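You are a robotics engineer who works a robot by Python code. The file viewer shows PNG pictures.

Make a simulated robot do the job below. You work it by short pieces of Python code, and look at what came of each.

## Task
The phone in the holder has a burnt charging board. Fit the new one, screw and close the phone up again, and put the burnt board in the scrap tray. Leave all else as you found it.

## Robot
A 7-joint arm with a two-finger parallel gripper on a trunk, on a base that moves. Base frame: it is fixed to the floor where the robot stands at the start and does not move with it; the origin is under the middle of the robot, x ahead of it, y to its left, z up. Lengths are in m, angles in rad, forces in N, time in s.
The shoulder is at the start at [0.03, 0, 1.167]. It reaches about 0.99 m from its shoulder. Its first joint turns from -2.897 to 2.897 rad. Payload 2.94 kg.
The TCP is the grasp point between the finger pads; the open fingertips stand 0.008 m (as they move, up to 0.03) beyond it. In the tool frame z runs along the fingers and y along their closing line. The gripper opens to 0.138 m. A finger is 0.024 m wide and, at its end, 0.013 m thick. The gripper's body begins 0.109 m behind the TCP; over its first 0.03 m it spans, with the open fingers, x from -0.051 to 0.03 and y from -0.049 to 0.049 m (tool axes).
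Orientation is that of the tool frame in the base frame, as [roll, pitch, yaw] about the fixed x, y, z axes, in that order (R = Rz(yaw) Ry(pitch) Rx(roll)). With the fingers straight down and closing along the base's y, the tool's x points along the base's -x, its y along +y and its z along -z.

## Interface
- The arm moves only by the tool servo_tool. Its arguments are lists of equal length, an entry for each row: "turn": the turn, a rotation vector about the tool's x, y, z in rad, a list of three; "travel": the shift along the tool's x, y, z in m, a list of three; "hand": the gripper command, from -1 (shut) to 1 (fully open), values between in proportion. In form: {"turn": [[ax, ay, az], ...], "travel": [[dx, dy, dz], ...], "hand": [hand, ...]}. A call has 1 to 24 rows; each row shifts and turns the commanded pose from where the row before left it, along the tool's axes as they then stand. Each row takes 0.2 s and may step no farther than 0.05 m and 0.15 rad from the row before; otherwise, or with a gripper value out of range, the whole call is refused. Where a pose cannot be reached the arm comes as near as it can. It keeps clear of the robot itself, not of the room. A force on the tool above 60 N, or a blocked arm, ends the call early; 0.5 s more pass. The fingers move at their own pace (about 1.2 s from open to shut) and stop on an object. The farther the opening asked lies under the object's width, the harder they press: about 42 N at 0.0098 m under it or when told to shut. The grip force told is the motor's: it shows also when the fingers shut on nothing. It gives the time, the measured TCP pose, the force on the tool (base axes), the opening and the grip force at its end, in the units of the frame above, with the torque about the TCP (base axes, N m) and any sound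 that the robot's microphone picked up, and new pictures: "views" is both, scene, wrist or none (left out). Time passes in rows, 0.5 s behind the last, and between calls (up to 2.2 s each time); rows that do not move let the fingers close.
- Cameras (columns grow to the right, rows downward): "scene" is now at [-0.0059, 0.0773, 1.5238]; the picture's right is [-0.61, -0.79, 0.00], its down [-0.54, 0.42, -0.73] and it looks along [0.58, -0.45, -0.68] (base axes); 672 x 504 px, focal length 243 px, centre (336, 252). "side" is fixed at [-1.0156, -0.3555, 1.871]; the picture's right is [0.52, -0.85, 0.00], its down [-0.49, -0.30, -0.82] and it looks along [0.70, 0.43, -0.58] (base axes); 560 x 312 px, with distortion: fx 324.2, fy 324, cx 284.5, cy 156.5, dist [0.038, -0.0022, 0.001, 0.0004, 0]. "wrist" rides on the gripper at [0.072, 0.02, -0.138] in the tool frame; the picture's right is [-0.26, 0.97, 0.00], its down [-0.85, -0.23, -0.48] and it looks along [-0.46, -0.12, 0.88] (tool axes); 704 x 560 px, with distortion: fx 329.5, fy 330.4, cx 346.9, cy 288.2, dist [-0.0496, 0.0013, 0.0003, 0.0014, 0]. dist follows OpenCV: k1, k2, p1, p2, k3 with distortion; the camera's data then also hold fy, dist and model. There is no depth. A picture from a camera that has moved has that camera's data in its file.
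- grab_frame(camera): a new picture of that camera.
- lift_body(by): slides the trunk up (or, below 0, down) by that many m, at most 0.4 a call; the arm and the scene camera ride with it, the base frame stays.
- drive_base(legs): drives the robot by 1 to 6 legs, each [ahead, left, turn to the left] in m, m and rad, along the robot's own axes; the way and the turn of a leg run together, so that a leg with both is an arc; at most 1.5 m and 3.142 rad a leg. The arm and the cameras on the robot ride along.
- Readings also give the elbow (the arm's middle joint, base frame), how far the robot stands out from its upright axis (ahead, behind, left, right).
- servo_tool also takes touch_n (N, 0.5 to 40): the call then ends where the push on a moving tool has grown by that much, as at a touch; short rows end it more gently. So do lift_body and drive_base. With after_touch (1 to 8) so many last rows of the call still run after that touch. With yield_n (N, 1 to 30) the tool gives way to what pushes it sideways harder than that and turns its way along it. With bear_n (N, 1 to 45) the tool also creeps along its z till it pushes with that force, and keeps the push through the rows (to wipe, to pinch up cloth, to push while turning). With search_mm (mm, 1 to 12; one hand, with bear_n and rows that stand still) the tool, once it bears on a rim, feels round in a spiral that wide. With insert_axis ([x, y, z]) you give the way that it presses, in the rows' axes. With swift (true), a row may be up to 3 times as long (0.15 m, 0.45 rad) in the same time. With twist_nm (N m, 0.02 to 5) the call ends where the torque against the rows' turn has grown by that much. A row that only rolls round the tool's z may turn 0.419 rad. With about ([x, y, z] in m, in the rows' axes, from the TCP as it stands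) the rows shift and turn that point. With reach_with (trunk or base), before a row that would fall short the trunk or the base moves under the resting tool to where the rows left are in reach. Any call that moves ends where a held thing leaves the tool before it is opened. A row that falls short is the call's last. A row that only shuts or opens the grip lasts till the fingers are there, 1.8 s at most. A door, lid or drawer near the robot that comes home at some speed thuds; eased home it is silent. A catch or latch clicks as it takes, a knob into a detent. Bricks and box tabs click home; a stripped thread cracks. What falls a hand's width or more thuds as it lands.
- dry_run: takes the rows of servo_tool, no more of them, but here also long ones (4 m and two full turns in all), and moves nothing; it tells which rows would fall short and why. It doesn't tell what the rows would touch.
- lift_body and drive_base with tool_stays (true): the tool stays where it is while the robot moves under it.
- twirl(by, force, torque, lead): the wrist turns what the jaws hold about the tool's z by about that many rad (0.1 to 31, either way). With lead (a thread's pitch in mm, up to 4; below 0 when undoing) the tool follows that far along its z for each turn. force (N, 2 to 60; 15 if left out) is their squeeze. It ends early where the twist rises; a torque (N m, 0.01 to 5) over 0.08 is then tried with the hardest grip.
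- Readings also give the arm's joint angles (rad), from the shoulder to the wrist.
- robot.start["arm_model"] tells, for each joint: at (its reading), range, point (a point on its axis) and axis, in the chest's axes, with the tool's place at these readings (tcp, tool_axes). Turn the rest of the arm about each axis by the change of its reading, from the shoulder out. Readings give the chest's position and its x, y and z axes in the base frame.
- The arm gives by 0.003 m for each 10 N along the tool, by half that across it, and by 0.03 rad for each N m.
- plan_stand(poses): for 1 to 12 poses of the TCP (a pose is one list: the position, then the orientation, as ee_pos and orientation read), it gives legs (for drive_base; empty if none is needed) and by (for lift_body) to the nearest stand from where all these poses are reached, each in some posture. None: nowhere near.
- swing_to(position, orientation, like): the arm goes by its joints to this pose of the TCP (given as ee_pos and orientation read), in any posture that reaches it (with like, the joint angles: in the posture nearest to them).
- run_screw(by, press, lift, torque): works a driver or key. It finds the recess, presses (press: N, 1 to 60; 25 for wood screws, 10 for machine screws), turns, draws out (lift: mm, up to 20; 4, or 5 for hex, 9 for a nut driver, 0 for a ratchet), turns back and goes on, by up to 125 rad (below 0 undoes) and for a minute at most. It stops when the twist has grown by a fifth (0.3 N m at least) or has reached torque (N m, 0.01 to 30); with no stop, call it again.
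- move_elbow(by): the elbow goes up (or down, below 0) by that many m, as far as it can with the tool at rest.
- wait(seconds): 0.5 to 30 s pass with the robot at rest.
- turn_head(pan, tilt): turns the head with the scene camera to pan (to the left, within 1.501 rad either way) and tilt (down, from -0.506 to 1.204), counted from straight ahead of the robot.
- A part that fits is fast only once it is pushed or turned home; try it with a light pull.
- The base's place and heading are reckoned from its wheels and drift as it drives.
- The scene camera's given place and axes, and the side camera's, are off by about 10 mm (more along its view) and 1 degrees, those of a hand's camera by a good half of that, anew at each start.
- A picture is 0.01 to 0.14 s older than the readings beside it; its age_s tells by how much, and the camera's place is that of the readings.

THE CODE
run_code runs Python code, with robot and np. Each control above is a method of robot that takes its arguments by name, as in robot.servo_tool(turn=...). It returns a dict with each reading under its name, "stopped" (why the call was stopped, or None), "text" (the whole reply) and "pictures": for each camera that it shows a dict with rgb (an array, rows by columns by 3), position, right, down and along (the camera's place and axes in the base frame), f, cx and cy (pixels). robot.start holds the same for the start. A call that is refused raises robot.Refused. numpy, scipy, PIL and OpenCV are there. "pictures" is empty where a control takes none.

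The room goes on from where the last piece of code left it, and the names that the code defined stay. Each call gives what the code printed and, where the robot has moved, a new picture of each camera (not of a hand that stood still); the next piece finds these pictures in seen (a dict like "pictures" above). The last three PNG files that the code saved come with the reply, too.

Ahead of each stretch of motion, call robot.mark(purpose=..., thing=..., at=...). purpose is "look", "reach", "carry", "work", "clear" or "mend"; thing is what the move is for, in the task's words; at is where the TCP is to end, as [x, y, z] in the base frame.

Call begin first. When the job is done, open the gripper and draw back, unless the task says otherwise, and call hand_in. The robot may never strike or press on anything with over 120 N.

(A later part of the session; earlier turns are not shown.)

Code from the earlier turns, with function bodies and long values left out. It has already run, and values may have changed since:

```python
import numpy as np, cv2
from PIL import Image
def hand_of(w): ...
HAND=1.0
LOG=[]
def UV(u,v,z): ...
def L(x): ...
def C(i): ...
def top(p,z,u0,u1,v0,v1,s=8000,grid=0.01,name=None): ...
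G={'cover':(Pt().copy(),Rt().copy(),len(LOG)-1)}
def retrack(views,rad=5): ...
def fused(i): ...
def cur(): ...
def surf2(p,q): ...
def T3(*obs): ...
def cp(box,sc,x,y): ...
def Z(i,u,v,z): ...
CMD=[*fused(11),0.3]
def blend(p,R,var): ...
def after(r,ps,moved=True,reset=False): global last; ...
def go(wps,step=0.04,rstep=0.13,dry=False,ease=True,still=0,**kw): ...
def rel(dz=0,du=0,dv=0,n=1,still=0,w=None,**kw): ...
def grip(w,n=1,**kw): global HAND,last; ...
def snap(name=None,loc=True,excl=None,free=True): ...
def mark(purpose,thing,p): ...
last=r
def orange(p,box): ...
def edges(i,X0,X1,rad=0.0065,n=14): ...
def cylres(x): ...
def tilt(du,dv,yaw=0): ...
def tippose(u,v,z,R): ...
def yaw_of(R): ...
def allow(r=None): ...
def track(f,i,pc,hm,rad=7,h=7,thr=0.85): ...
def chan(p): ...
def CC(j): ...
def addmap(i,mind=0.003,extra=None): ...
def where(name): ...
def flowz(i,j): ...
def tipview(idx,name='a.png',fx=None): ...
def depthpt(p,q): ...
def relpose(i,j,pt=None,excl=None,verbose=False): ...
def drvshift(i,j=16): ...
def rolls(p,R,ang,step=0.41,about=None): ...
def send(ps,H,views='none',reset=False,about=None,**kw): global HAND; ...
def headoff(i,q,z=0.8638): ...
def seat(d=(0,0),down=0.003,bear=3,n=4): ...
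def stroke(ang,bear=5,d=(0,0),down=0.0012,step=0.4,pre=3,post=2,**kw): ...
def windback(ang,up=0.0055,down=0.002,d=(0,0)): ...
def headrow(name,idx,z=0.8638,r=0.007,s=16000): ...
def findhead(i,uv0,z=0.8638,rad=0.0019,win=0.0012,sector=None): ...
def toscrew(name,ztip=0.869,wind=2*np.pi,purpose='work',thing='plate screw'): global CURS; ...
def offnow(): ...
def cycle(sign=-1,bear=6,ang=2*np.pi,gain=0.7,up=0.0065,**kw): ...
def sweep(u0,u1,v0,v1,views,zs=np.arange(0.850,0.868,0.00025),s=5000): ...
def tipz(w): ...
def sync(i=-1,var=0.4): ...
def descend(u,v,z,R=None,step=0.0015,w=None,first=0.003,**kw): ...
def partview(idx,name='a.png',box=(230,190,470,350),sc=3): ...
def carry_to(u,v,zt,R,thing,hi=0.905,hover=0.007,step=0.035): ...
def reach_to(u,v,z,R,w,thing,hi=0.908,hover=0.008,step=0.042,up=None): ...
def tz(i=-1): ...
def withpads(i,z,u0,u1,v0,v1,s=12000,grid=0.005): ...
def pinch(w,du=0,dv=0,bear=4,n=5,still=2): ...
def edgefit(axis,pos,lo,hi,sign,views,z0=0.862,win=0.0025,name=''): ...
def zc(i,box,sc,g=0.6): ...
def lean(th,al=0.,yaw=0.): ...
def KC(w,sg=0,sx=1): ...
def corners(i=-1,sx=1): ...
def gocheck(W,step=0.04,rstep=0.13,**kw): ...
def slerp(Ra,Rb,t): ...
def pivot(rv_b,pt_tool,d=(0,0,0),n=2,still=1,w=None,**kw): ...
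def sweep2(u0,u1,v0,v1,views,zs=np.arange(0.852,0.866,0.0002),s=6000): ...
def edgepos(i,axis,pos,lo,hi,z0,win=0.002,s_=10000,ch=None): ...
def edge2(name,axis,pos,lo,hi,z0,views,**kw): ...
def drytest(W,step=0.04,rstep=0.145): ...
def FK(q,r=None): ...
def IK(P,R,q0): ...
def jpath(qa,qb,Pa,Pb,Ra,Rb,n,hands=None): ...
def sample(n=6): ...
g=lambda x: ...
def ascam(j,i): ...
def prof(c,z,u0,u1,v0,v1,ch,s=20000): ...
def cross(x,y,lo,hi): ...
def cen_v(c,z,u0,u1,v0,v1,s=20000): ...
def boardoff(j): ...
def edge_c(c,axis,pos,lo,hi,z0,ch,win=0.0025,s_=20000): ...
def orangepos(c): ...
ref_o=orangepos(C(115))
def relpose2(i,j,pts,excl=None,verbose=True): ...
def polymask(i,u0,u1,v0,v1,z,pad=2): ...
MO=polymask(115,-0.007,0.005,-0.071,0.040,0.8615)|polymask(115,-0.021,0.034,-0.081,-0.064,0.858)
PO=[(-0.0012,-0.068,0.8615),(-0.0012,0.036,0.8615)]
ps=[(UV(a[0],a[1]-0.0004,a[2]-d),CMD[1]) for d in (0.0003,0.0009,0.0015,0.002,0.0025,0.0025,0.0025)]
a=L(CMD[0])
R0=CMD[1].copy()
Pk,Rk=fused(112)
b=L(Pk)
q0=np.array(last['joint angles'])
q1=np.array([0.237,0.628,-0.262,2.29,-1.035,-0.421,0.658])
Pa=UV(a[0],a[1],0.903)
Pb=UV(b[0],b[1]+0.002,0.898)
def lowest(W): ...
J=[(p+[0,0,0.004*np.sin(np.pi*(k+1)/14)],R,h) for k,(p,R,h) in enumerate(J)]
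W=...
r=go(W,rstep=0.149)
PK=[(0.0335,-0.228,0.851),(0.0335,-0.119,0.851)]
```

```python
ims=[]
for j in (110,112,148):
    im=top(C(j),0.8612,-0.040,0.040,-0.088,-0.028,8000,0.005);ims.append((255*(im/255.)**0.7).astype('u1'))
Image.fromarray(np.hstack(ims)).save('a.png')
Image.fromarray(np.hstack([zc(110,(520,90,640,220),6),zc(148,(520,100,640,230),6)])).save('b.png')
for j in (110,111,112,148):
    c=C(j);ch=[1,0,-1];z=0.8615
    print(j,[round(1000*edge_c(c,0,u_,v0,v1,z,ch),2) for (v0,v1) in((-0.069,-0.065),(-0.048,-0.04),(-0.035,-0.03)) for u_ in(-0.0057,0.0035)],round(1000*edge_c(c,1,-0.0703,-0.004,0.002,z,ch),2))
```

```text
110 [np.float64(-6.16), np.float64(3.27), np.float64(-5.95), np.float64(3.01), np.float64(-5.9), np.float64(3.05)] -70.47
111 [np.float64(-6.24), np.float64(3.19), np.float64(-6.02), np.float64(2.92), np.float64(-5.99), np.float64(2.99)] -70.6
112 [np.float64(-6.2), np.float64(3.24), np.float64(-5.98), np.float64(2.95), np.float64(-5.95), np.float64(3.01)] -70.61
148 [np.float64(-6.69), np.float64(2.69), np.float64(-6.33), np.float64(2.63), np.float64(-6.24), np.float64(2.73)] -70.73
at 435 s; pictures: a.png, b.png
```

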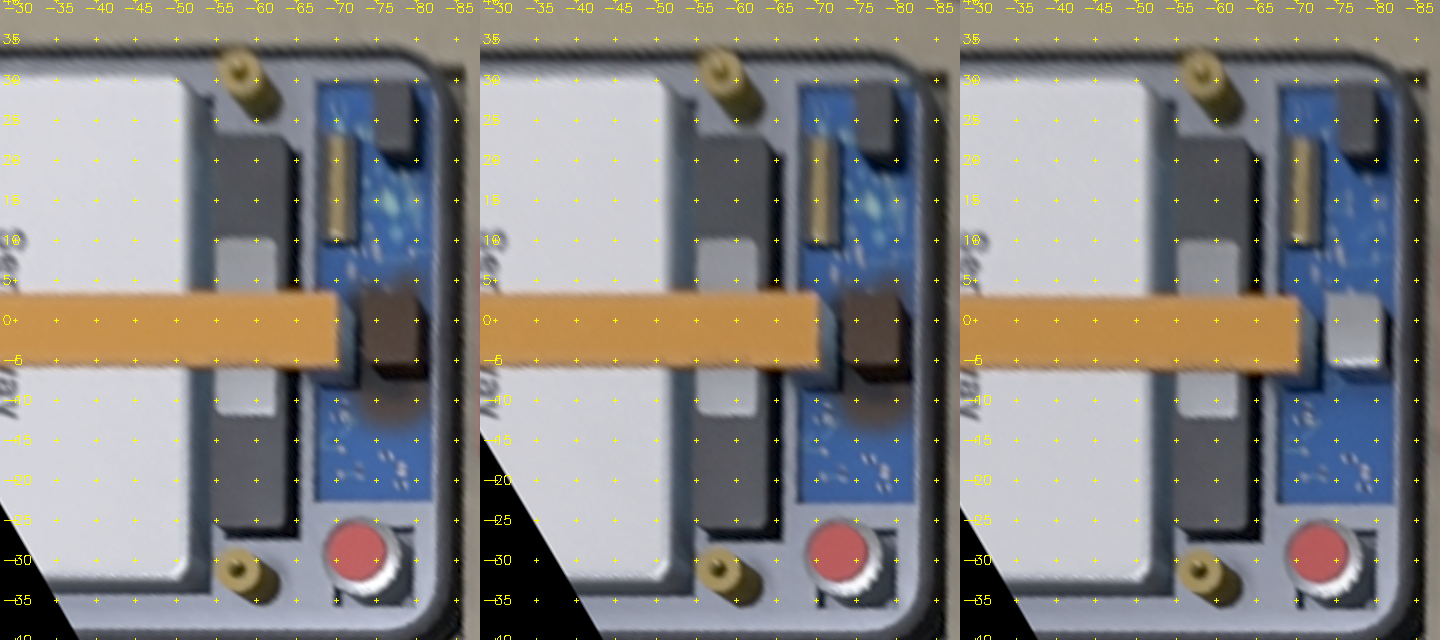

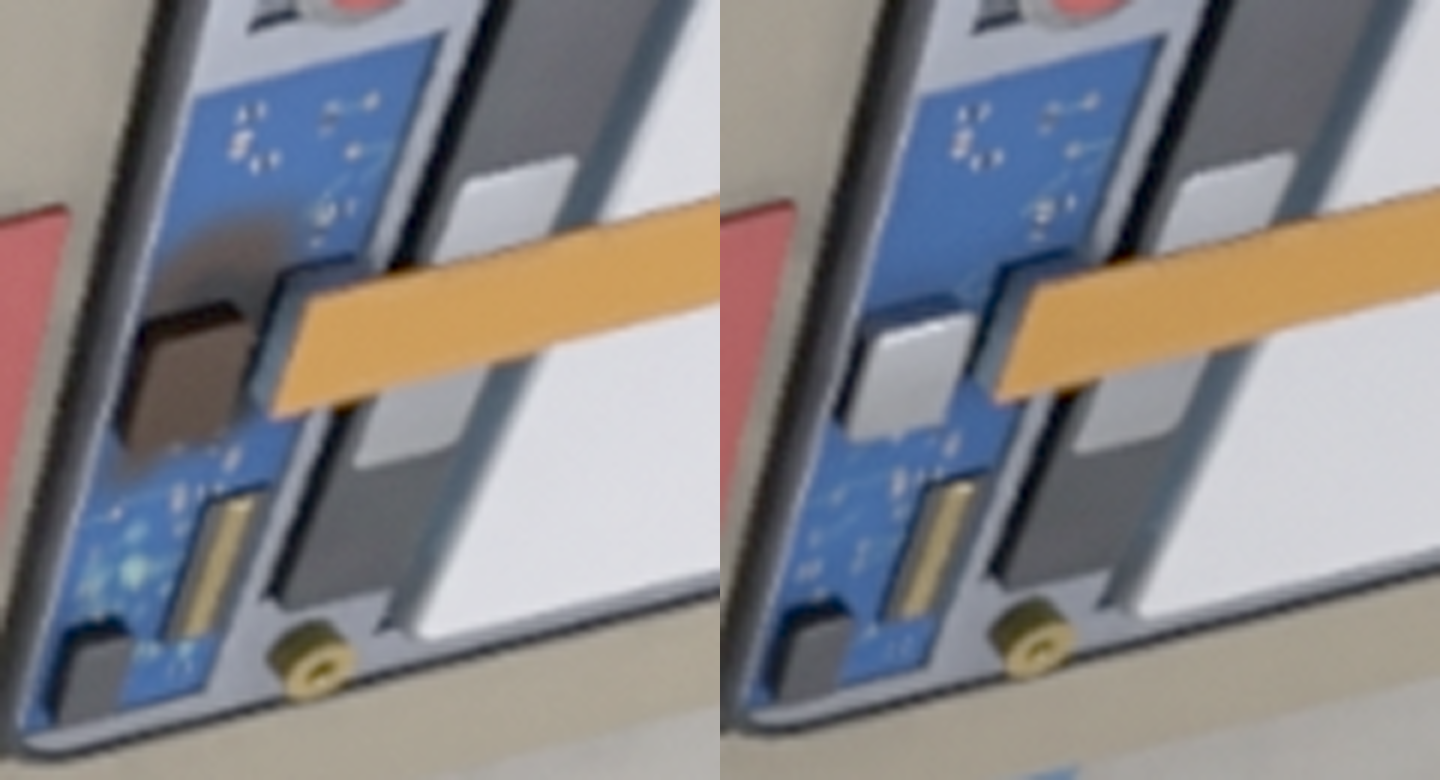

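```python
def patchshift(i,j,z,u0,u1,v0,v1,s=16000,ch=(0.33,0.33,0.33)):
    A_=top(C(i),z,u0,u1,v0,v1,s,0).astype('f4')@np.array(ch,'f4');m=0.001;B_=top(C(j),z,u0-m,u1+m,v0-m,v1+m,s,0).astype('f4')@np.array(ch,'f4')
    r=cv2.matchTemplate(B_,A_,cv2.TM_CCOEFF_NORMED);y,x=np.unravel_index(r.argmax(),r.shape);k=int(round(m*s))
    sub=lambda a,b,c:0.5*(a-c)/(a-2*b+c)
    dy=sub(r[y-1,x],r[y,x],r[y+1,x]) if 0<y<r.shape[0]-1 else 0;dx=sub(r[y,x-1],r[y,x],r[y,x+1]) if 0<x<r.shape[1]-1 else 0
    return round(-(y+dy-k)/s*1000,2),round(-(x+dx-k)/s*1000,2),round(float(r.max()),2)
PT=dict(steel_far=(0.8608,0.006,0.013,-0.065,-0.054),steel_near=(0.8608,-0.014,-0.009,-0.065,-0.054),post_far=(0.8613,0.026,0.035,-0.063,-0.053),post_near=(0.8613,-0.036,-0.027,-0.063,-0.053),motor=(0.861,-0.036,-0.023,-0.079,-0.066),
 batt_corner=(0.8609,-0.034,-0.026,-0.054,-0.046),board_near=(0.8577,-0.023,-0.012,-0.078,-0.063),socket=(0.8588,0.011,0.027,-0.072,-0.066),block=(0.8605,0.019,0.030,-0.081,-0.072),flex_end=(0.8615,-0.008,0.0055,-0.072,-0.065))
for k,b_ in PT.items(): print(k,[patchshift(i,148,*b_,ch=(1,0,-1) if k=='flex_end' else (.33,.33,.33)) for i in (110,112)])
```

```text
steel_far [(np.float64(-0.27), np.float64(-0.25), 1.0), (np.float64(-0.2), np.float64(-0.13), 1.0)]
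steel_near [(np.float64(-0.25), np.float64(-0.23), 1.0), (np.float64(-0.25), np.float64(-0.11), 1.0)]
post_far [(np.float64(-0.42), np.float64(-0.3), 0.98), (np.float64(-0.15), np.float64(-0.1), 0.99)]
post_near [(np.float64(-0.31), np.float64(-0.28), 0.99), (np.float64(-0.12), np.float64(-0.01), 0.99)]
motor [(np.float64(-0.28), np.float64(-0.24), 0.99), (np.float64(-0.16), np.float64(-0.02), 0.99)]
batt_corner [(np.float64(-0.23), np.float64(-0.24), 1.0), (np.float64(-0.18), np.float64(-0.08), 1.0)]
board_near [(np.float64(-0.17), np.float64(-0.29), 0.99), (np.float64(-0.2), np.float64(-0.17), 0.99)]
socket [(np.float64(-0.29), np.float64(-0.45), 0.97), (np.float64(-0.16), np.float64(-0.31), 0.97)]
block [(np.float64(-0.36), np.float64(-0.49), 0.99), (np.float64(-0.12), np.float64(-0.29), 0.98)]
flex_end [(np.float64(-0.54), np.float64(-0.25), 1.0), (np.float64(-0.51), np.float64(-0.1), 1.0)]
at 435 s; pictures: none, as the robot has not moved
```

```python
sync();a=L(CMD[0]);R0=CMD[1].copy();Pb_,Rb=G['orange'][0];b=L(Pb_)+[0.0003,0.0,0.0009]
q0=np.array(last['joint angles']);q1=np.array([0.88,0.77,0.56,1.98,0.10,0.68,1.08])
Pa=UV(a[0],a[1],0.897);Pb=UV(b[0],b[1]-0.003,0.908)
J=jpath(q0,q1,Pa+[0,0,0.010],Pb,R0,Rb,14,(HAND,hand_of(0.018)))
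W=[(Pa,R0)]+J+[(UV(b[0],b[1],b[2]+0.010),Rb),(UV(b[0],b[1],b[2]+0.005),Rb,None,0.0017)]
print(lowest(W));d=drytest(W,rstep=0.149);print(d)
if 'every row' in d[1]:
    mark('mend','orange flex cable',UV(*b));r=go(W,rstep=0.149)
    snap('over orange again');relpose2(115,-1,PO,MO);print((orangepos(C(-1))-ref_o).round(2),corners(-1,-1))
    ims=[]
    for j in (139,144,147,-1):
        im=top(C(j),0.8583,-0.012,0.040,-0.085,-0.060,14000,0.005);ims.append((255*(im/255.)**0.7).astype('u1'))
    Image.fromarray(np.hstack(ims)).save('a.png')
```

```text
[np.float64(0.8744), np.float64(0.8816), np.float64(0.879), np.float64(0.8767), np.float64(0.8748), np.float64(0.8734), np.float64(0.8725), np.float64(0.8722), np.float64(0.8726), np.float64(0.8736), np.float64(0.8733), np.float64(0.8736), np.float64(0.8744), np.float64(0.8756), np.float64(0.8771), np.float64(0.8682), np.float64(0.8632)]
(19, 'every row is in reach')
t 439.0 stop: None | uvz [ 0.0005 -0.0711  0.8943] rot [ -0.09  27.67 -90.06] F [ 0.3 -0.1  1. ] T [ 0.03 -0.   -0.02] w 0.0174 ff 0.2
   meas-cmd mm [ 1.77 -0.58  0.25]
snap 149 over orange again
  loc n=36 med 0.09 TCP [-0.0001 -0.071   0.8941] d(mm) [-0.62  0.09 -0.16] rot [ -0.2   27.58 -90.13]
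   fused-cmd mm [ 0.53 -0.29  0.  ]
n 124 med 0.068 drot deg [-0.445 -0.147  0.106] 
 [[ 1.43 -0.68  5.98]
 [ 1.24 -0.68  5.17]]
[ 0.04  0.04  0.04 -0.08] [array([-0.0089, -0.0684,  0.8634]), array([ 0.0085, -0.0685,  0.8634])]
at 439 s; pictures: scene, wrist, side, a.png
```

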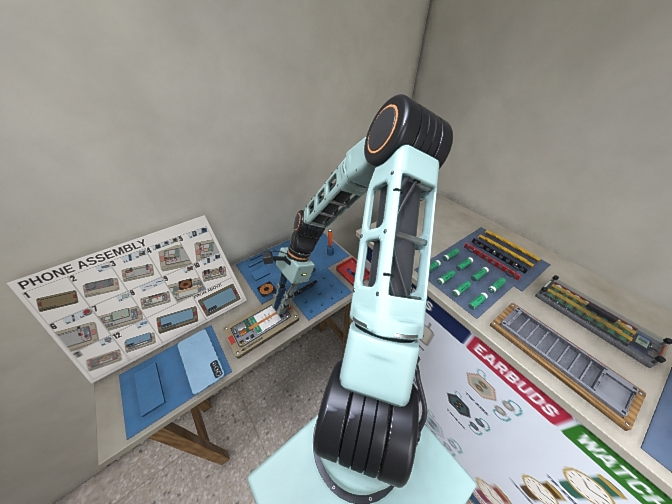

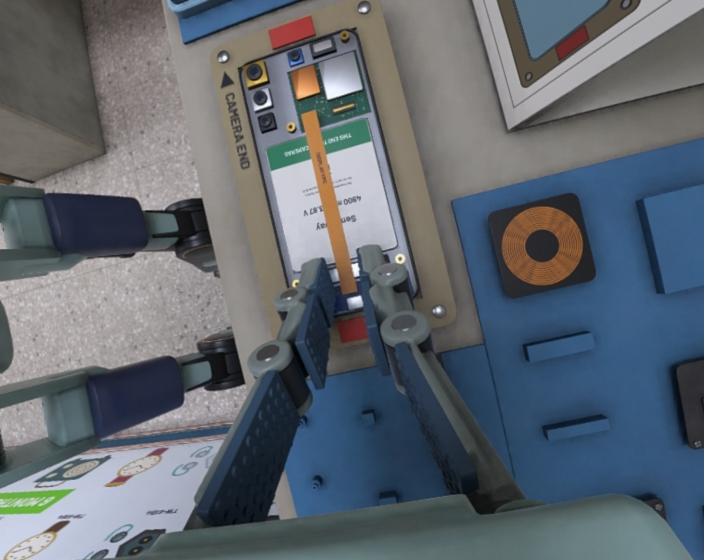

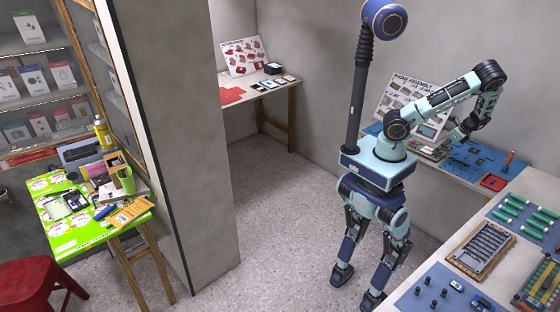

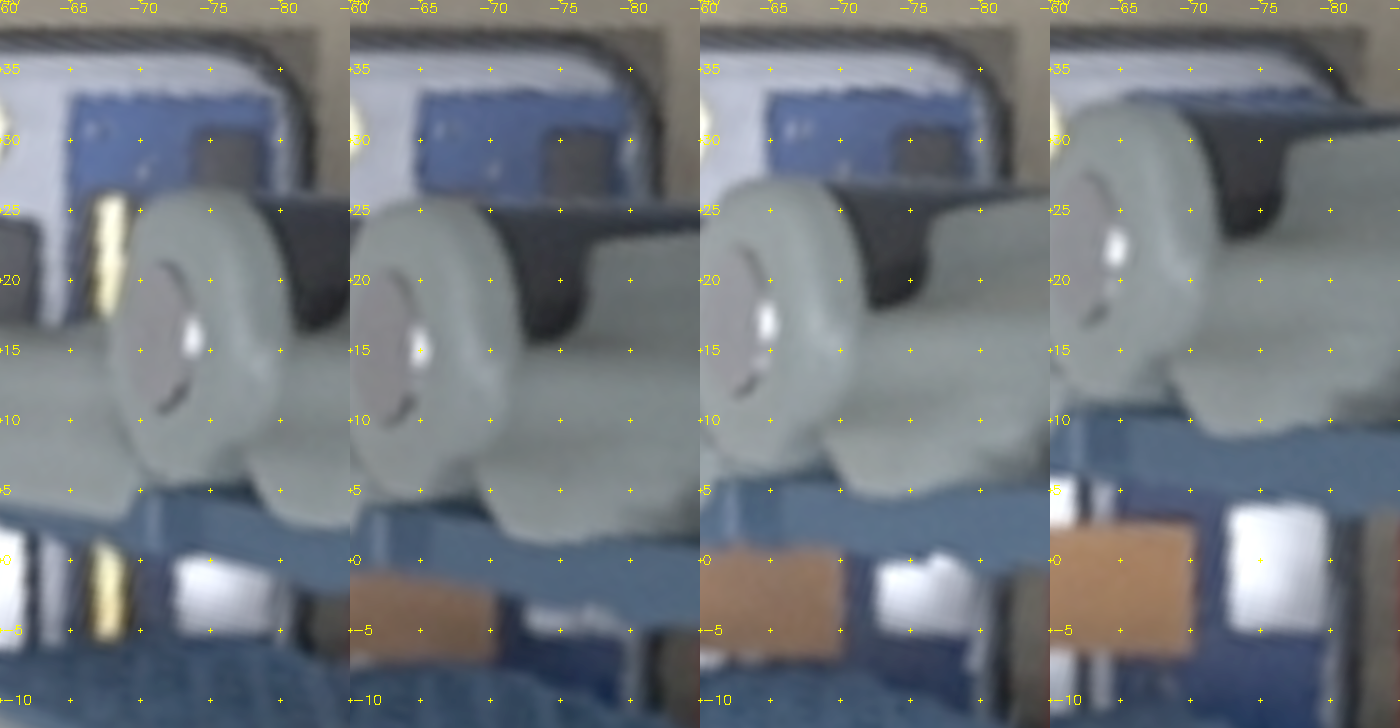

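```python
ch=[1,0,-1];z=0.8615
for j in (113,114,147,149):
    c=C(j);print(j,[round(1000*edge_c(c,0,-0.0059,v0,v1,z,ch,win=0.0015),2) for (v0,v1) in((-0.069,-0.065),(-0.062,-0.055),(-0.048,-0.04),(-0.02,-0.01),(0.028,0.036))],round(1000*edge_c(c,1,-0.0703,-0.005,-0.001,z,ch),2),
      'batt',round(1000*edge_c(c,0,-0.0312,-0.03,-0.01,0.8605,[1,1,1],win=0.0012),2),round(1000*edge_c(c,1,0.0113,-0.028,-0.012,0.8609,[1,0,0],win=0.0015),2))
for j in (139,140,145,146,147,149):
    c=C(j);print(j,'usb near',round(1000*edge_c(c,0,-0.0049,-0.0785,-0.074,0.8608,[1,1,1],win=0.0015),2),'usb +v',round(1000*edge_c(c,1,-0.0727,-0.004,-0.002,0.8608,[1,1,1],win=0.0015),2),'posts',[patchshift(139,j,0.8613,u-0.004,u+0.004,v-0.004,v+0.004)[:2] for u,v in((-0.0130,0.0335),(0.0306,0.0766))])
ims=[]
for j in (113,149):
    im=top(C(j),0.8612,-0.020,0.020,-0.085,-0.045,16000,0.005);ims.append((255*(im/255.)**0.7).astype('u1'))
Image.fromarray(np.hstack(ims)).save('a.png')
```

```text
113 [np.float64(-6.13), np.float64(-5.91), np.float64(-5.85), np.float64(-5.7), np.float64(-5.76)] -70.17 batt -32.04 11.64
114 [np.float64(-5.97), np.float64(-5.68), np.float64(-5.69), np.float64(-5.61), np.float64(-5.7)] -70.26 batt -31.95 11.56
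147 [np.float64(-6.55), np.float64(-5.96), np.float64(-5.97), np.float64(-5.64), np.float64(-5.33)] -70.2 batt -31.98 11.58
149 [np.float64(-6.29), np.float64(-5.91), np.float64(-5.81), np.float64(-5.6), np.float64(-5.42)] -70.26 batt -31.96 11.6
139 usb near -4.76 usb +v -72.8 posts [(np.float64(0.0), np.float64(0.0)), (np.float64(-0.0), np.float64(-0.0))]
140 usb near -4.78 usb +v -72.81 posts [(np.float64(0.0), np.float64(0.03)), (np.float64(-0.0), np.float64(-0.03))]
145 usb near -4.87 usb +v -72.66 posts [(np.float64(0.01), np.float64(0.02)), (np.float64(-0.02), np.float64(0.12))]
146 usb near -4.79 usb +v -72.74 posts [(np.float64(0.1), np.float64(0.04)), (np.float64(0.01), np.float64(0.1))]
147 usb near -4.8 usb +v -72.72 posts [(np.float64(0.05), np.float64(0.09)), (np.float64(0.03), np.float64(0.07))]
149 usb near -4.58 usb +v -72.84 posts [(np.float64(0.08), np.float64(0.04)), (np.float64(0.08), np.float64(0.12))]
at 439 s; pictures: a.png
```

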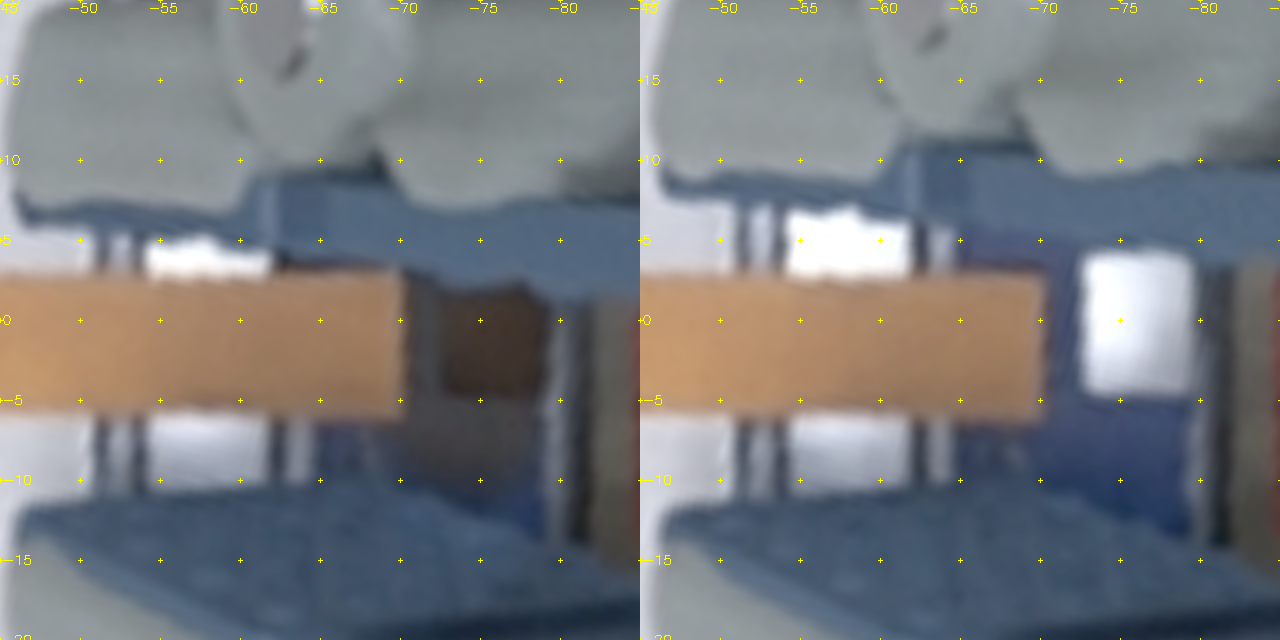

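```python
r=pivot([0.0077,0.002,-0.001],KC(0.0094,0,-1),d=(-0.0008,0.0006,-0.0048),n=5,still=0)
snap('at orange again');relpose2(115,-1,PO,MO);print(corners(-1,-1))
```

```text
t 440.2 stop: None | uvz [-0.0015 -0.0708  0.8902] rot [ -0.15  28.36 -90.17] F [0.4 0.7 0.8] T [-0.02 -0.02 -0.01] w 0.0174 ff 0.1
   meas-cmd mm [-0.16 -0.54  0.88]
snap 150 at orange again
  loc n=35 med 0.12 TCP [-0.001  -0.0702  0.8896] d(mm) [ 0.53  0.62 -0.63] rot [ -0.22  28.28 -90.16]
   fused-cmd mm [0.42 0.23 0.01]
n 124 med 0.049 drot deg [ 0.267 -0.057  0.111] 
 [[0.63 0.4  1.41]
 [0.43 0.4  1.9 ]]
[array([-0.0098, -0.0673,  0.8589]), array([ 0.0076, -0.0673,  0.8589])]
at 440 s; pictures: scene, wrist, side
```

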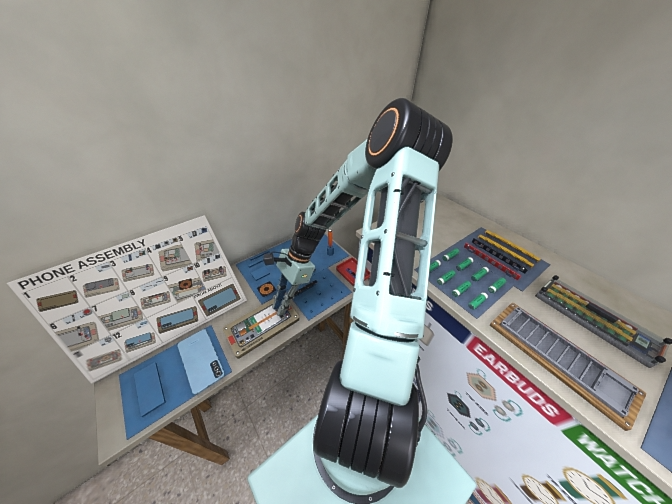

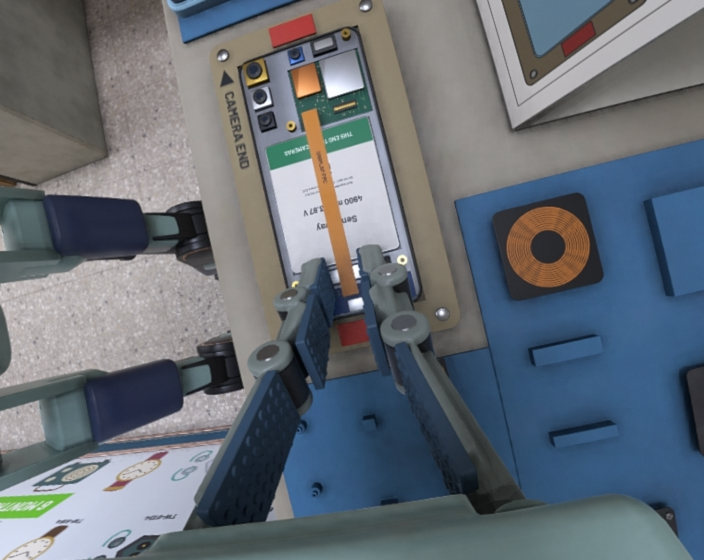

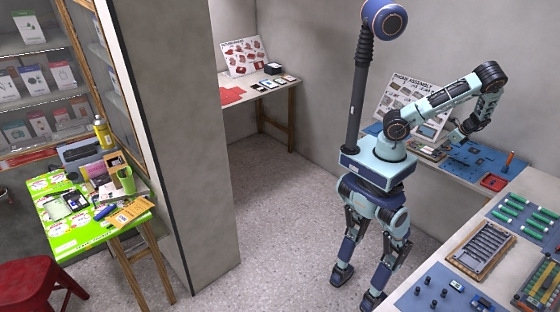

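```python
r=rel(dz=-0.0004,du=-0.0006,dv=-0.0003,n=2,w=0.0118)
snap('at orange again 2');relpose2(115,-1,PO,MO);print(corners(-1,-1))
def boardchk(j,refs=(144,145,146,147)):
    for i in refs:
        print(i,'corner',patchshift(i,j,0.8578,0.0285,0.0355,-0.071,-0.0625,ch=(1,0,-1)),'block',patchshift(i,j,0.8605,0.0275,0.0325,-0.078,-0.0715),'post',patchshift(i,j,0.8613,0.027,0.035,-0.062,-0.054),'battcorner',patchshift(i,j,0.8605,0.027,0.035,-0.053,-0.046))
boardchk(len(LOG)-1)
ims=[]
for j in (144,146,147,-1):
    im=top(C(j),0.8583,-0.012,0.040,-0.085,-0.060,14000,0.005);ims.append((255*(im/255.)**0.7).astype('u1'))
Image.fromarray(np.hstack(ims)).save('a.png')
```

```text
t 441.2 stop: None | uvz [-0.0012 -0.0706  0.8884] rot [ -0.03  28.48 -90.06] F [-0.2  0.6  0.8] T [ 0.03  0.01 -0.02] w 0.0113 ff 0.1
   > heard: snap
   meas-cmd mm [ 0.84  0.12 -0.76]
snap 151 at orange again 2
  loc n=37 med 0.12 TCP [-0.001  -0.0703  0.8886] d(mm) [0.15 0.3  0.21] rot [ -0.08  28.38 -90.06]
   fused-cmd mm [ 0.79  0.4  -0.37]
n 124 med 0.043 drot deg [ 0.316 -0.201  0.137] 
 [[0.61 0.33 0.62]
 [0.36 0.33 1.2 ]]
[array([-0.0067, -0.0677,  0.8585]), array([ 0.0046, -0.0677,  0.8585])]
144 corner (np.float64(0.04), np.float64(-0.1), 0.99) block (np.float64(0.15), np.float64(-0.22), 0.96) post (np.float64(-0.01), np.float64(0.0), 0.99) battcorner (np.float64(-0.02), np.float64(0.01), 0.99)
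145 corner (np.float64(0.02), np.float64(-0.08), 0.99) block (np.float64(0.14), np.float64(-0.24), 0.95) post (np.float64(0.01), np.float64(-0.07), 0.98) battcorner (np.float64(0.01), np.float64(0.01), 0.98)
146 corner (np.float64(-0.0), np.float64(-0.17), 0.99) block (np.float64(0.12), np.float64(-0.17), 0.94) post (np.float64(-0.07), np.float64(-0.06), 0.98) battcorner (np.float64(-0.07), np.float64(0.02), 0.98)
147 corner (np.float64(0.04), np.float64(-0.14), 0.99) block (np.float64(0.05), np.float64(-0.18), 0.95) post (np.float64(-0.01), np.float64(-0.05), 0.96) battcorner (np.float64(-0.03), np.float64(-0.06), 0.99)
at 441 s; pictures: scene, wrist, side, a.png
```

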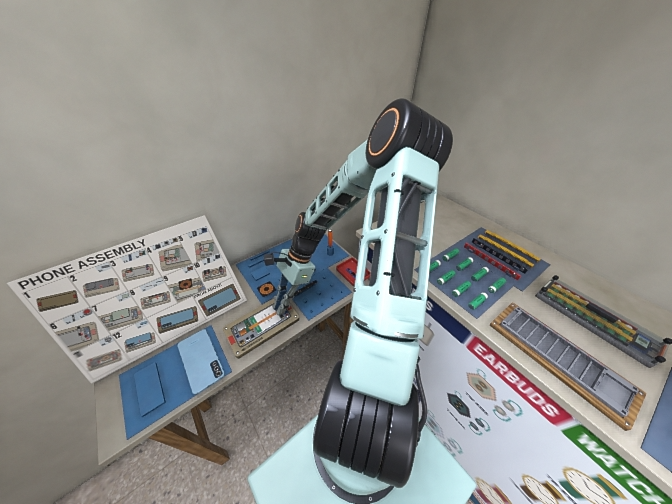

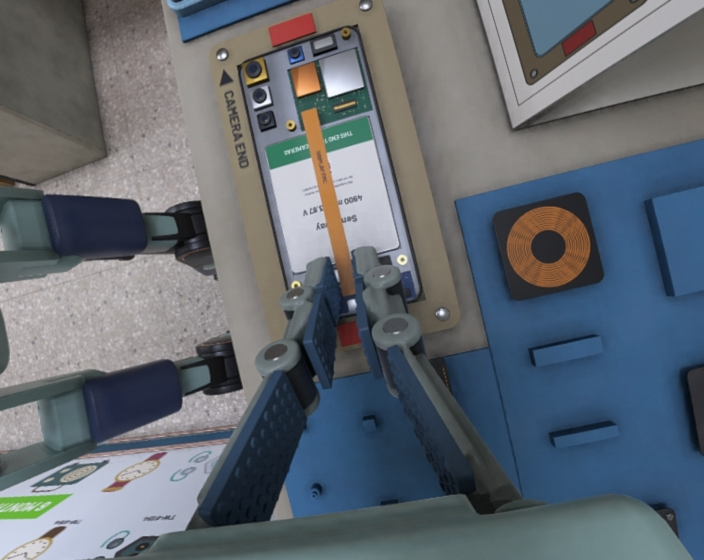

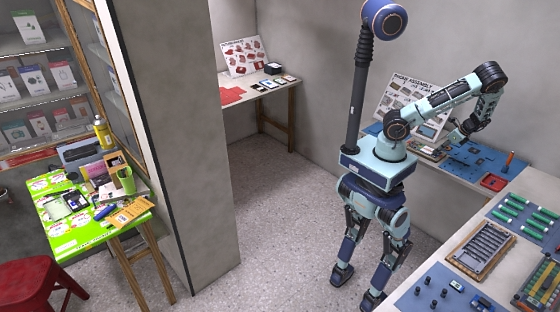

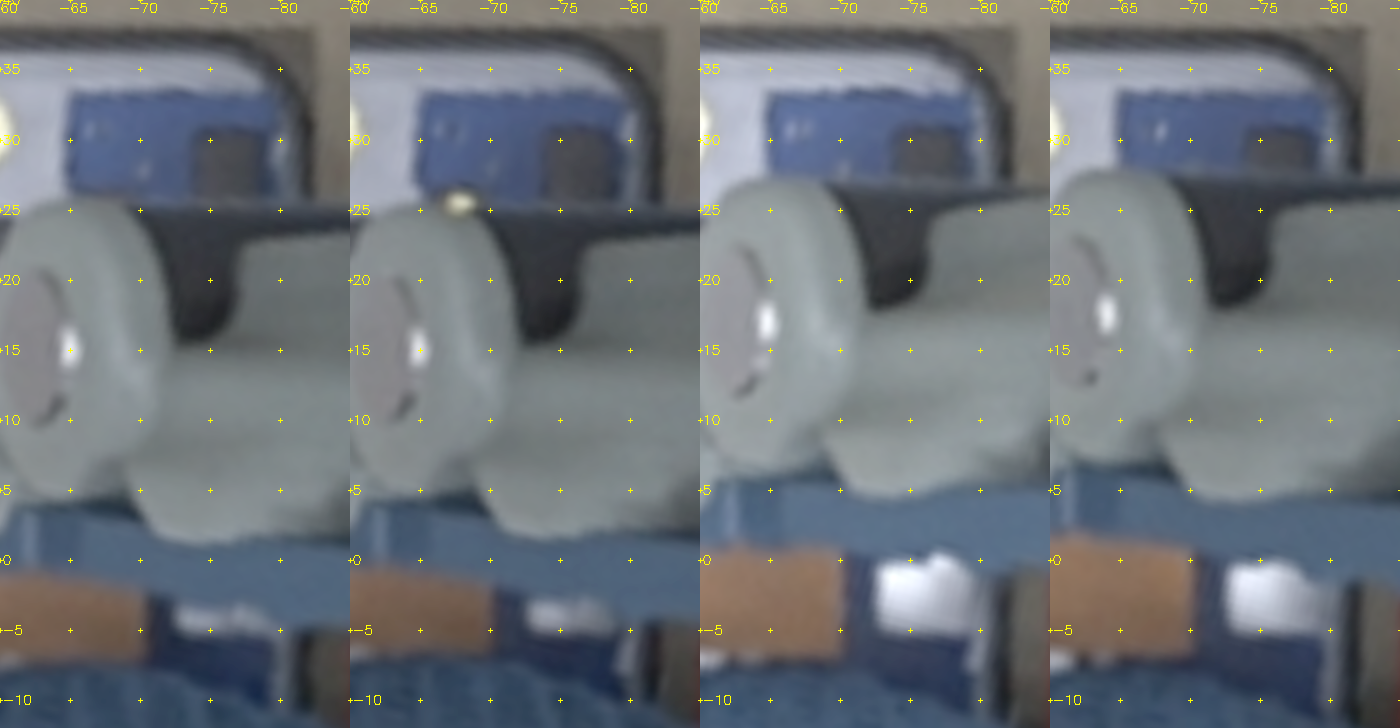

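```python
a=L(CMD[0]);R_=CMD[1];mark('clear','orange flex cable',UV(a[0],a[1],a[2]+0.005))
ps=[(UV(a[0]-0.0005,a[1],a[2]+d),R_) for d in (0.0003,0.0007,0.0013,0.0022,0.0035,0.005)]
r=send(ps,[hand_of(w) for w in (0.0152,0.0152,0.0152,0.0185,0.0185,0.0185)])
snap('above orange');relpose2(115,-1,PO,MO);print(corners(-1,-1),(orangepos(C(-1))-ref_o).round(2))
```

```text
t 442.7 stop: None | uvz [-0.0024 -0.0706  0.8925] rot [ -0.15  28.48 -90.17] F [-0.1  0.4  0.4] T [ 0.01  0.04 -0.01] w 0.0184 ff 0.1
   meas-cmd mm [-0.03  0.16 -1.48]
snap 152 above orange
  loc n=35 med 0.12 TCP [-0.0029 -0.0704  0.8925] d(mm) [-0.59  0.13  0.04] rot [ -0.26  28.36 -90.16]
   fused-cmd mm [-0.61  0.25 -1.13]
n 124 med 0.075 drot deg [ 0.308 -0.062  0.117] 
 [[-1.37  0.19  4.56]
 [-1.58  0.19  5.12]]
[array([-0.0123, -0.0675,  0.8618]), array([ 0.0061, -0.0675,  0.8617])] [ 0.02  0.07  0.03 -0.05]
at 443 s; pictures: scene, wrist, side
```

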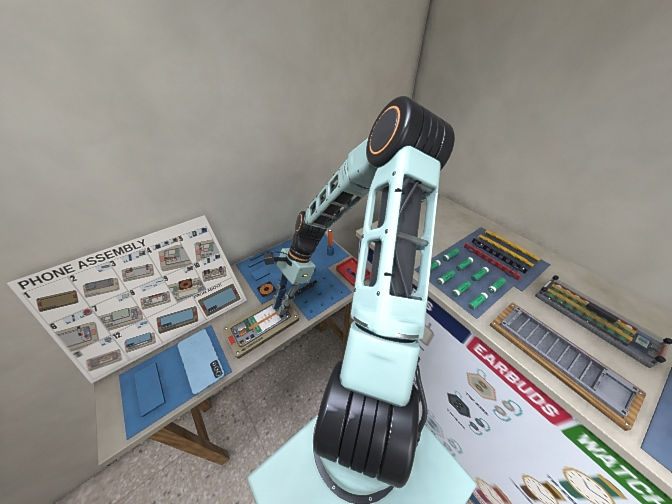

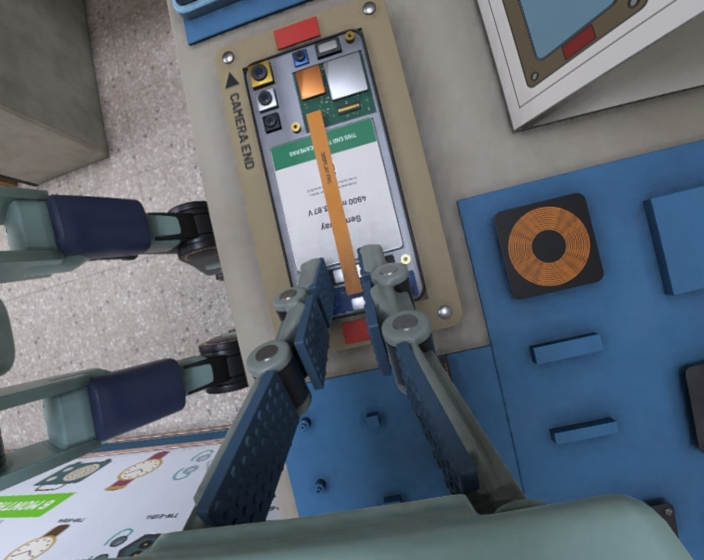

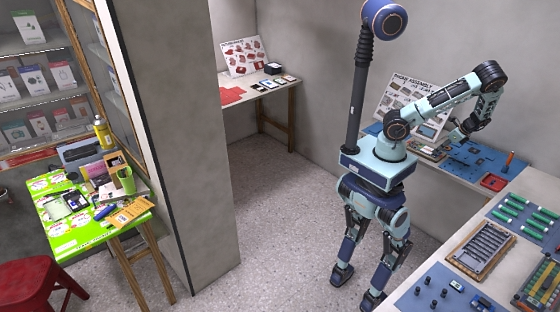

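```python
sync();a=L(CMD[0]);R_=CMD[1];mark('work','orange flex cable',UV(-0.0012,a[1],a[2]-0.0022))
r=send([(UV(a[0]+0.0008,a[1],a[2]+0.001),R_),(UV(a[0]+0.0016,a[1],a[2]+0.001),R_),(UV(a[0]+0.0016,a[1],a[2]+0.0005),R_)],[hand_of(0.002)]*3)
a=L(CMD[0]);r=descend(a[0],a[1],a[2]-0.005,step=0.0005,first=0.0005,touch_n=3)
snap('orange press');print(corners(-1,-1),(orangepos(C(-1))-ref_o).round(2)[:3])
```

```text
t 443.4 stop: None | uvz [-0.0017 -0.0719  0.8945] rot [ -0.21  28.48 -90.17] F [-0.1 -0.9  0.4] T [ 0.    0.02 -0.01] w 0.0001 ff 29.6
   meas-cmd mm [-0.38 -1.5   1.46]
t 446.1 stop: stopped in row 10: the force on the tool changed by as much as was asked; the commanded pose now lies on the row's line, as far along as the tool got | uvz [-0.0016 -0.0714  0.8911] rot [ -0.15  28.48 -90.17] F [-0.4 -0.1 -0.6] T [ 0.01  0.03 -0.01] w 0.0001 ff 36.2
snap 153 orange press
  loc n=34 med 0.12 TCP [-0.0009 -0.0709  0.8902] d(mm) [ 0.65  0.48 -0.92] rot [ -0.21  28.37 -90.17]
   fused-cmd mm [ 0.52 -0.01 -0.92]
[array([-0.0011, -0.0691,  0.8616]), array([-0.001 , -0.0691,  0.8616])] [-0.04 -0.06  0.12]
at 446 s; pictures: scene, wrist, side
```

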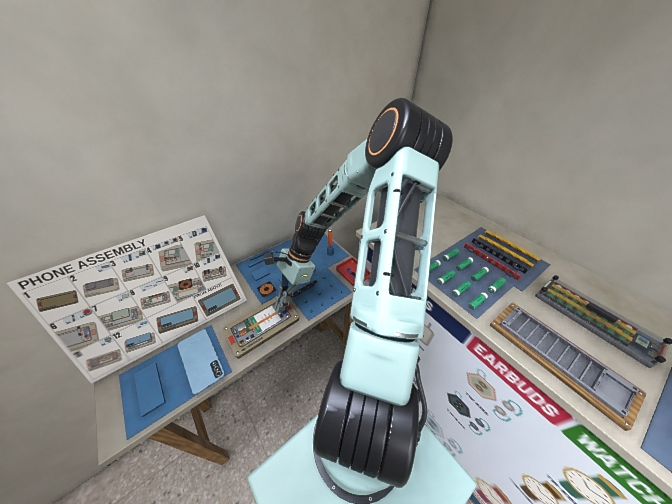

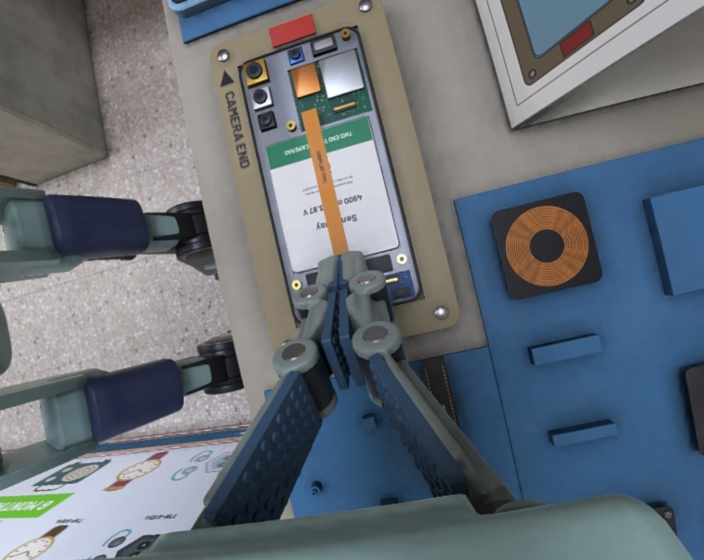

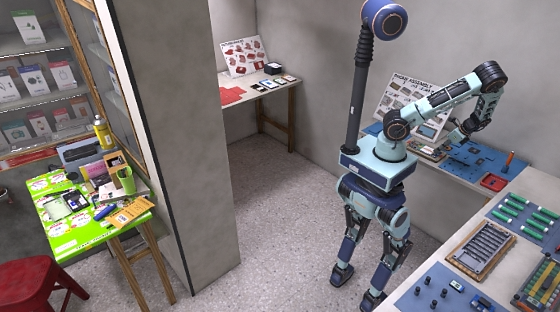

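```python
sync();a=L(CMD[0]);R0=CMD[1].copy();b=L(Pk)
q0=np.array(last['joint angles']);q1=np.array([0.3,0.61,-0.2,2.3,-1.02,-0.39,0.62])
Pa=UV(a[0],a[1],0.903);Pb=UV(b[0],b[1]+0.002,0.898)
J=jpath(q0,q1,Pa+[0,0,0.006],Pb,R0,Rk,14,(0.0*2-1,hand_of(0.115)))
J=[(p+[0,0,0.005*np.sin(np.pi*(k+1)/14)],R,h) for k,(p,R,h) in enumerate(J)]
W=[(UV(a[0],a[1],a[2]+0.001),R0),(UV(a[0],a[1],a[2]+0.005),R0),(Pa,R0)]+J+[(UV(b[0]+0.0005,b[1]-0.0005,b[2]+0.012),Rk),(UV(b[0]+0.0005,b[1]-0.0005,b[2]+0.006),Rk,None,0.002)]
print(lowest(W));d=drytest(W,rstep=0.149);print(d)
if 'every row' in d[1]:
    mark('reach','black flex cable',Pk);r=go(W,rstep=0.149)
    snap('over black rest 2');print(corners());relpose2(112,-1,PK)
    for k,b_ in PT.items(): print(k,patchshift(148,len(LOG)-1,*b_,ch=(1,0,-1) if k=='flex_end' else (.33,.33,.33)))
```

```text
[np.float64(0.8623), np.float64(0.8663), np.float64(0.8741), np.float64(0.8789), np.float64(0.8775), np.float64(0.8765), np.float64(0.8758), np.float64(0.8754), np.float64(0.8741), np.float64(0.8726), np.float64(0.8717), np.float64(0.8713), np.float64(0.8713), np.float64(0.8717), np.float64(0.8726), np.float64(0.8738), np.float64(0.8754), np.float64(0.8616), np.float64(0.8556)]
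(21, 'every row is in reach')
t 450.6 stop: None | uvz [ 0.032  -0.1745  0.8774] rot [  0.95 -27.96   0.01] F [ 0.1 -0.5  1. ] T [-0.03 -0.01 -0.01] w 0.1152 ff 0.1
   meas-cmd mm [-0.75 -0.17 -0.75]
snap 154 over black rest 2
  loc n=9 med 0.60 TCP [ 0.0324 -0.1743  0.8782] d(mm) [0.39 0.15 0.84] rot [  0.98 -27.9    0.01]
   fused-cmd mm [-0.1   0.04  0.36]
[array([ 0.0308, -0.2316,  0.8557]), array([ 0.0299, -0.1164,  0.8574])]
n 244 med 0.247 drot deg [0.174 0.266 0.141] 
 [[ 0.4  -0.42  6.09]
 [ 0.13 -0.42  6.43]]
steel_far (np.float64(0.05), np.float64(0.06), 1.0)
steel_near (np.float64(0.03), np.float64(0.05), 1.0)
post_far (np.float64(0.15), np.float64(0.09), 0.99)
post_near (np.float64(0.09), np.float64(0.05), 0.99)
motor (np.float64(0.07), np.float64(0.01), 0.99)
batt_corner (np.float64(0.05), np.float64(0.05), 1.0)
board_near (np.float64(-0.02), np.float64(0.1), 0.98)
socket (np.float64(0.05), np.float64(0.18), 0.98)
block (np.float64(0.03), np.float64(0.2), 0.99)
flex_end (np.float64(0.02), np.float64(0.05), 1.0)
at 451 s; pictures: scene, wrist, side
```

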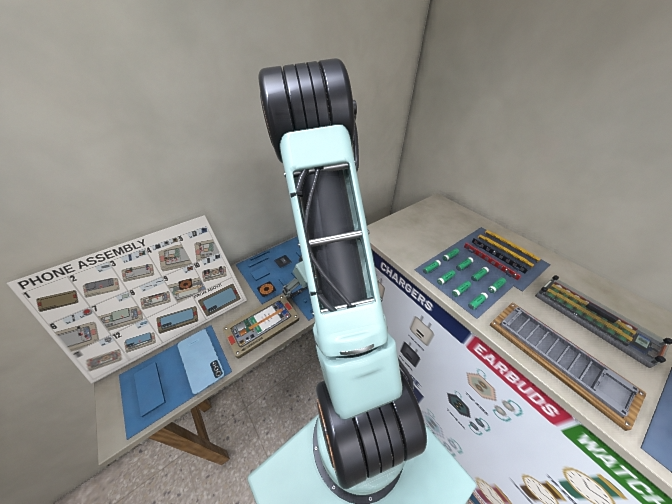

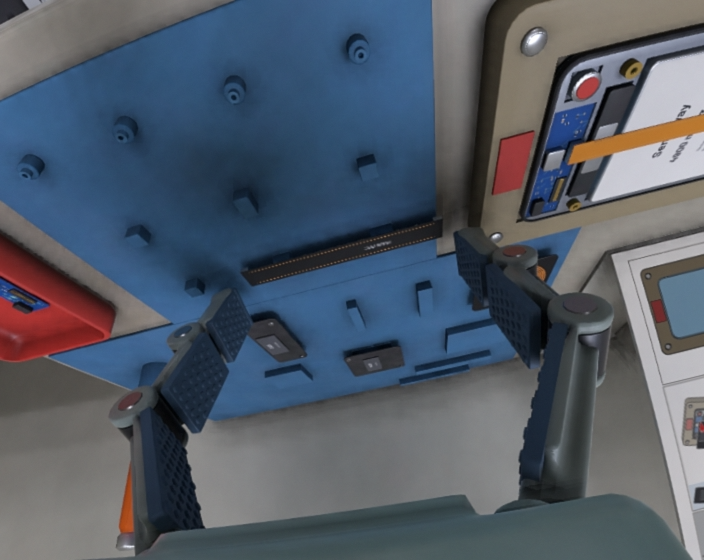

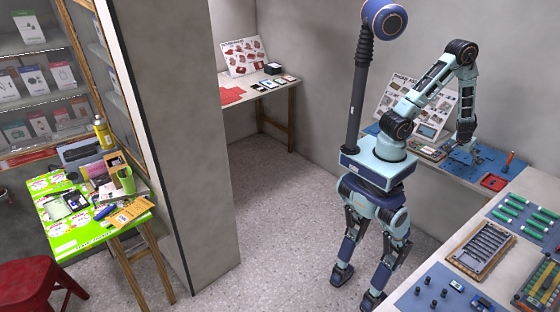

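```python
Xc=np.array([0.012,0,tipz(0.1088)])
r=pivot([-0.012,-0.003,-0.002],Xc,d=(-0.0002,0.0003,-0.0052),n=4,still=0)
snap('at black');print(corners());relpose2(112,-1,PK)
```

```text
t 451.7 stop: None | uvz [ 0.0311 -0.174   0.8716] rot [  0.26 -28.02   0.47] F [-0.  -0.3 -0.1] T [-0.03 -0.02 -0.02] w 0.1152 ff 0.0
   meas-cmd mm [-1.18 -0.25 -1.09]
snap 155 at black
  loc n=9 med 0.62 TCP [ 0.0317 -0.1742  0.8726] d(mm) [ 0.67 -0.18  1.04] rot [  0.26 -28.02   0.39]
   fused-cmd mm [-0.18 -0.36  0.26]
[array([ 0.0302, -0.2317,  0.8507]), array([ 0.0292, -0.1165,  0.8512])]
n 246 med 0.124 drot deg [-0.488  0.13   0.147] 
 [[-0.16 -0.45  1.23]
 [-0.44 -0.45  0.3 ]]
at 452 s; pictures: scene, wrist, side
```

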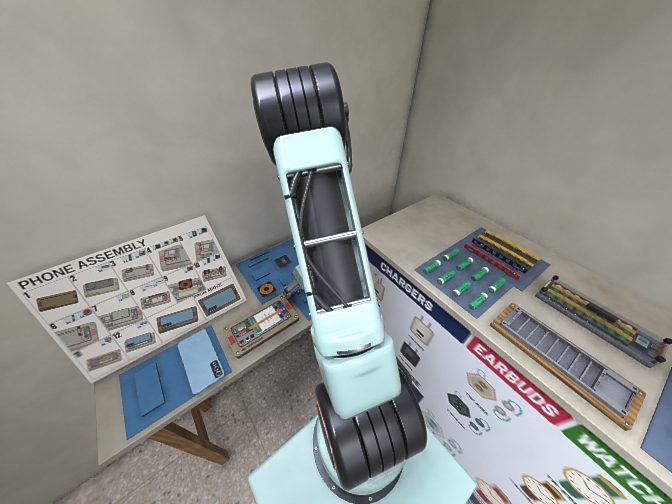

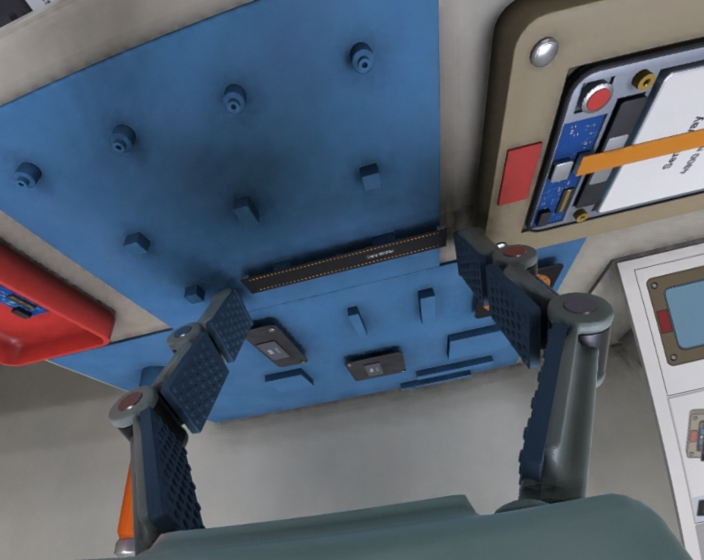

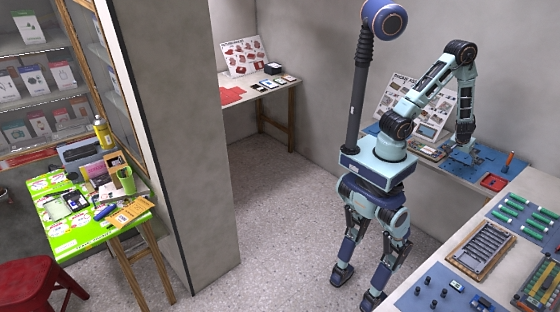

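```python
P1=CMD[0].copy();r=send([(P1,CMD[1])]*5,[hand_of(0.1105)]*3+[hand_of(0.1064)]*2)
snap('black regrip');iB=len(LOG)-1
def blackpos(c,z=0.8615):
    """dash rows at both ends (u) and the ends (v)"""
    o=[]
    for v0,v1 in ((-0.064,-0.052),(0.018,0.032)):
        im=top(c,z,0.010,0.030,v0,v1,20000,0).astype('f4');y=(im@np.array([1,0.3,-1.])).mean(1);x=0.030-(np.arange(len(y))+.5)/20000;cs=[]
        for u_ in (0.0146,0.0246):
            m=np.abs(x-u_)<0.0022;w=np.clip(y[m]-(y[m].max()+np.median(y[np.abs(x-0.0196)<0.002]))/2,0,None);cs.append((w@x[m])/w.sum())
        o.append(np.mean(cs))
    im=top(c,z,0.017,0.0225,-0.010,0.018,20000,0).astype('f4').mean(2);w=np.clip(im-(im.max()+np.median(im))/2,0,None).sum(0);x=0.018-(np.arange(len(w))+.5)/20000
    return np.array(o+[(w@x)/w.sum()])*1000
ref_b=blackpos(C(107));print(ref_b.round(2),blackpos(C(106)).round(2),blackpos(C(108)).round(2))
for j in (108,109,111,iB): print(j,(blackpos(ascam(j,108))-blackpos(C(108))).round(2))
Image.fromarray(np.vstack([zc(111,(190,200,500,320),4.5),zc(-1,(190,200,500,320),4.5)])).save('a.png')
```

```text
t 453.1 stop: None | uvz [ 0.0309 -0.1741  0.8716] rot [ -0.15 -28.36   0.41] F [-1.1  0.2  0. ] T [-0.01 -0.   -0.01] w 0.1089 ff 9.3
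   > mean force: [-0.22, -0.17, -0.02]
   meas-cmd mm [-1.05 -0.24 -0.79]
snap 156 black regrip
  loc n=9 med 0.57 TCP [ 0.0311 -0.174   0.8722] d(mm) [0.22 0.1  0.62] rot [ -0.08 -28.4    0.44]
   fused-cmd mm [-0.58 -0.09  0.01]
[19.44 19.74  5.22] [19.66 19.81  4.06] [19.35 19.3   5.83]
108 [0. 0. 0.]
109 [ 0.93  0.83 -0.02]
111 [-0.11 -0.09  0.05]
156 [-1.06  0.91 -0.04]
at 453 s; pictures: scene, wrist, side, a.png
```

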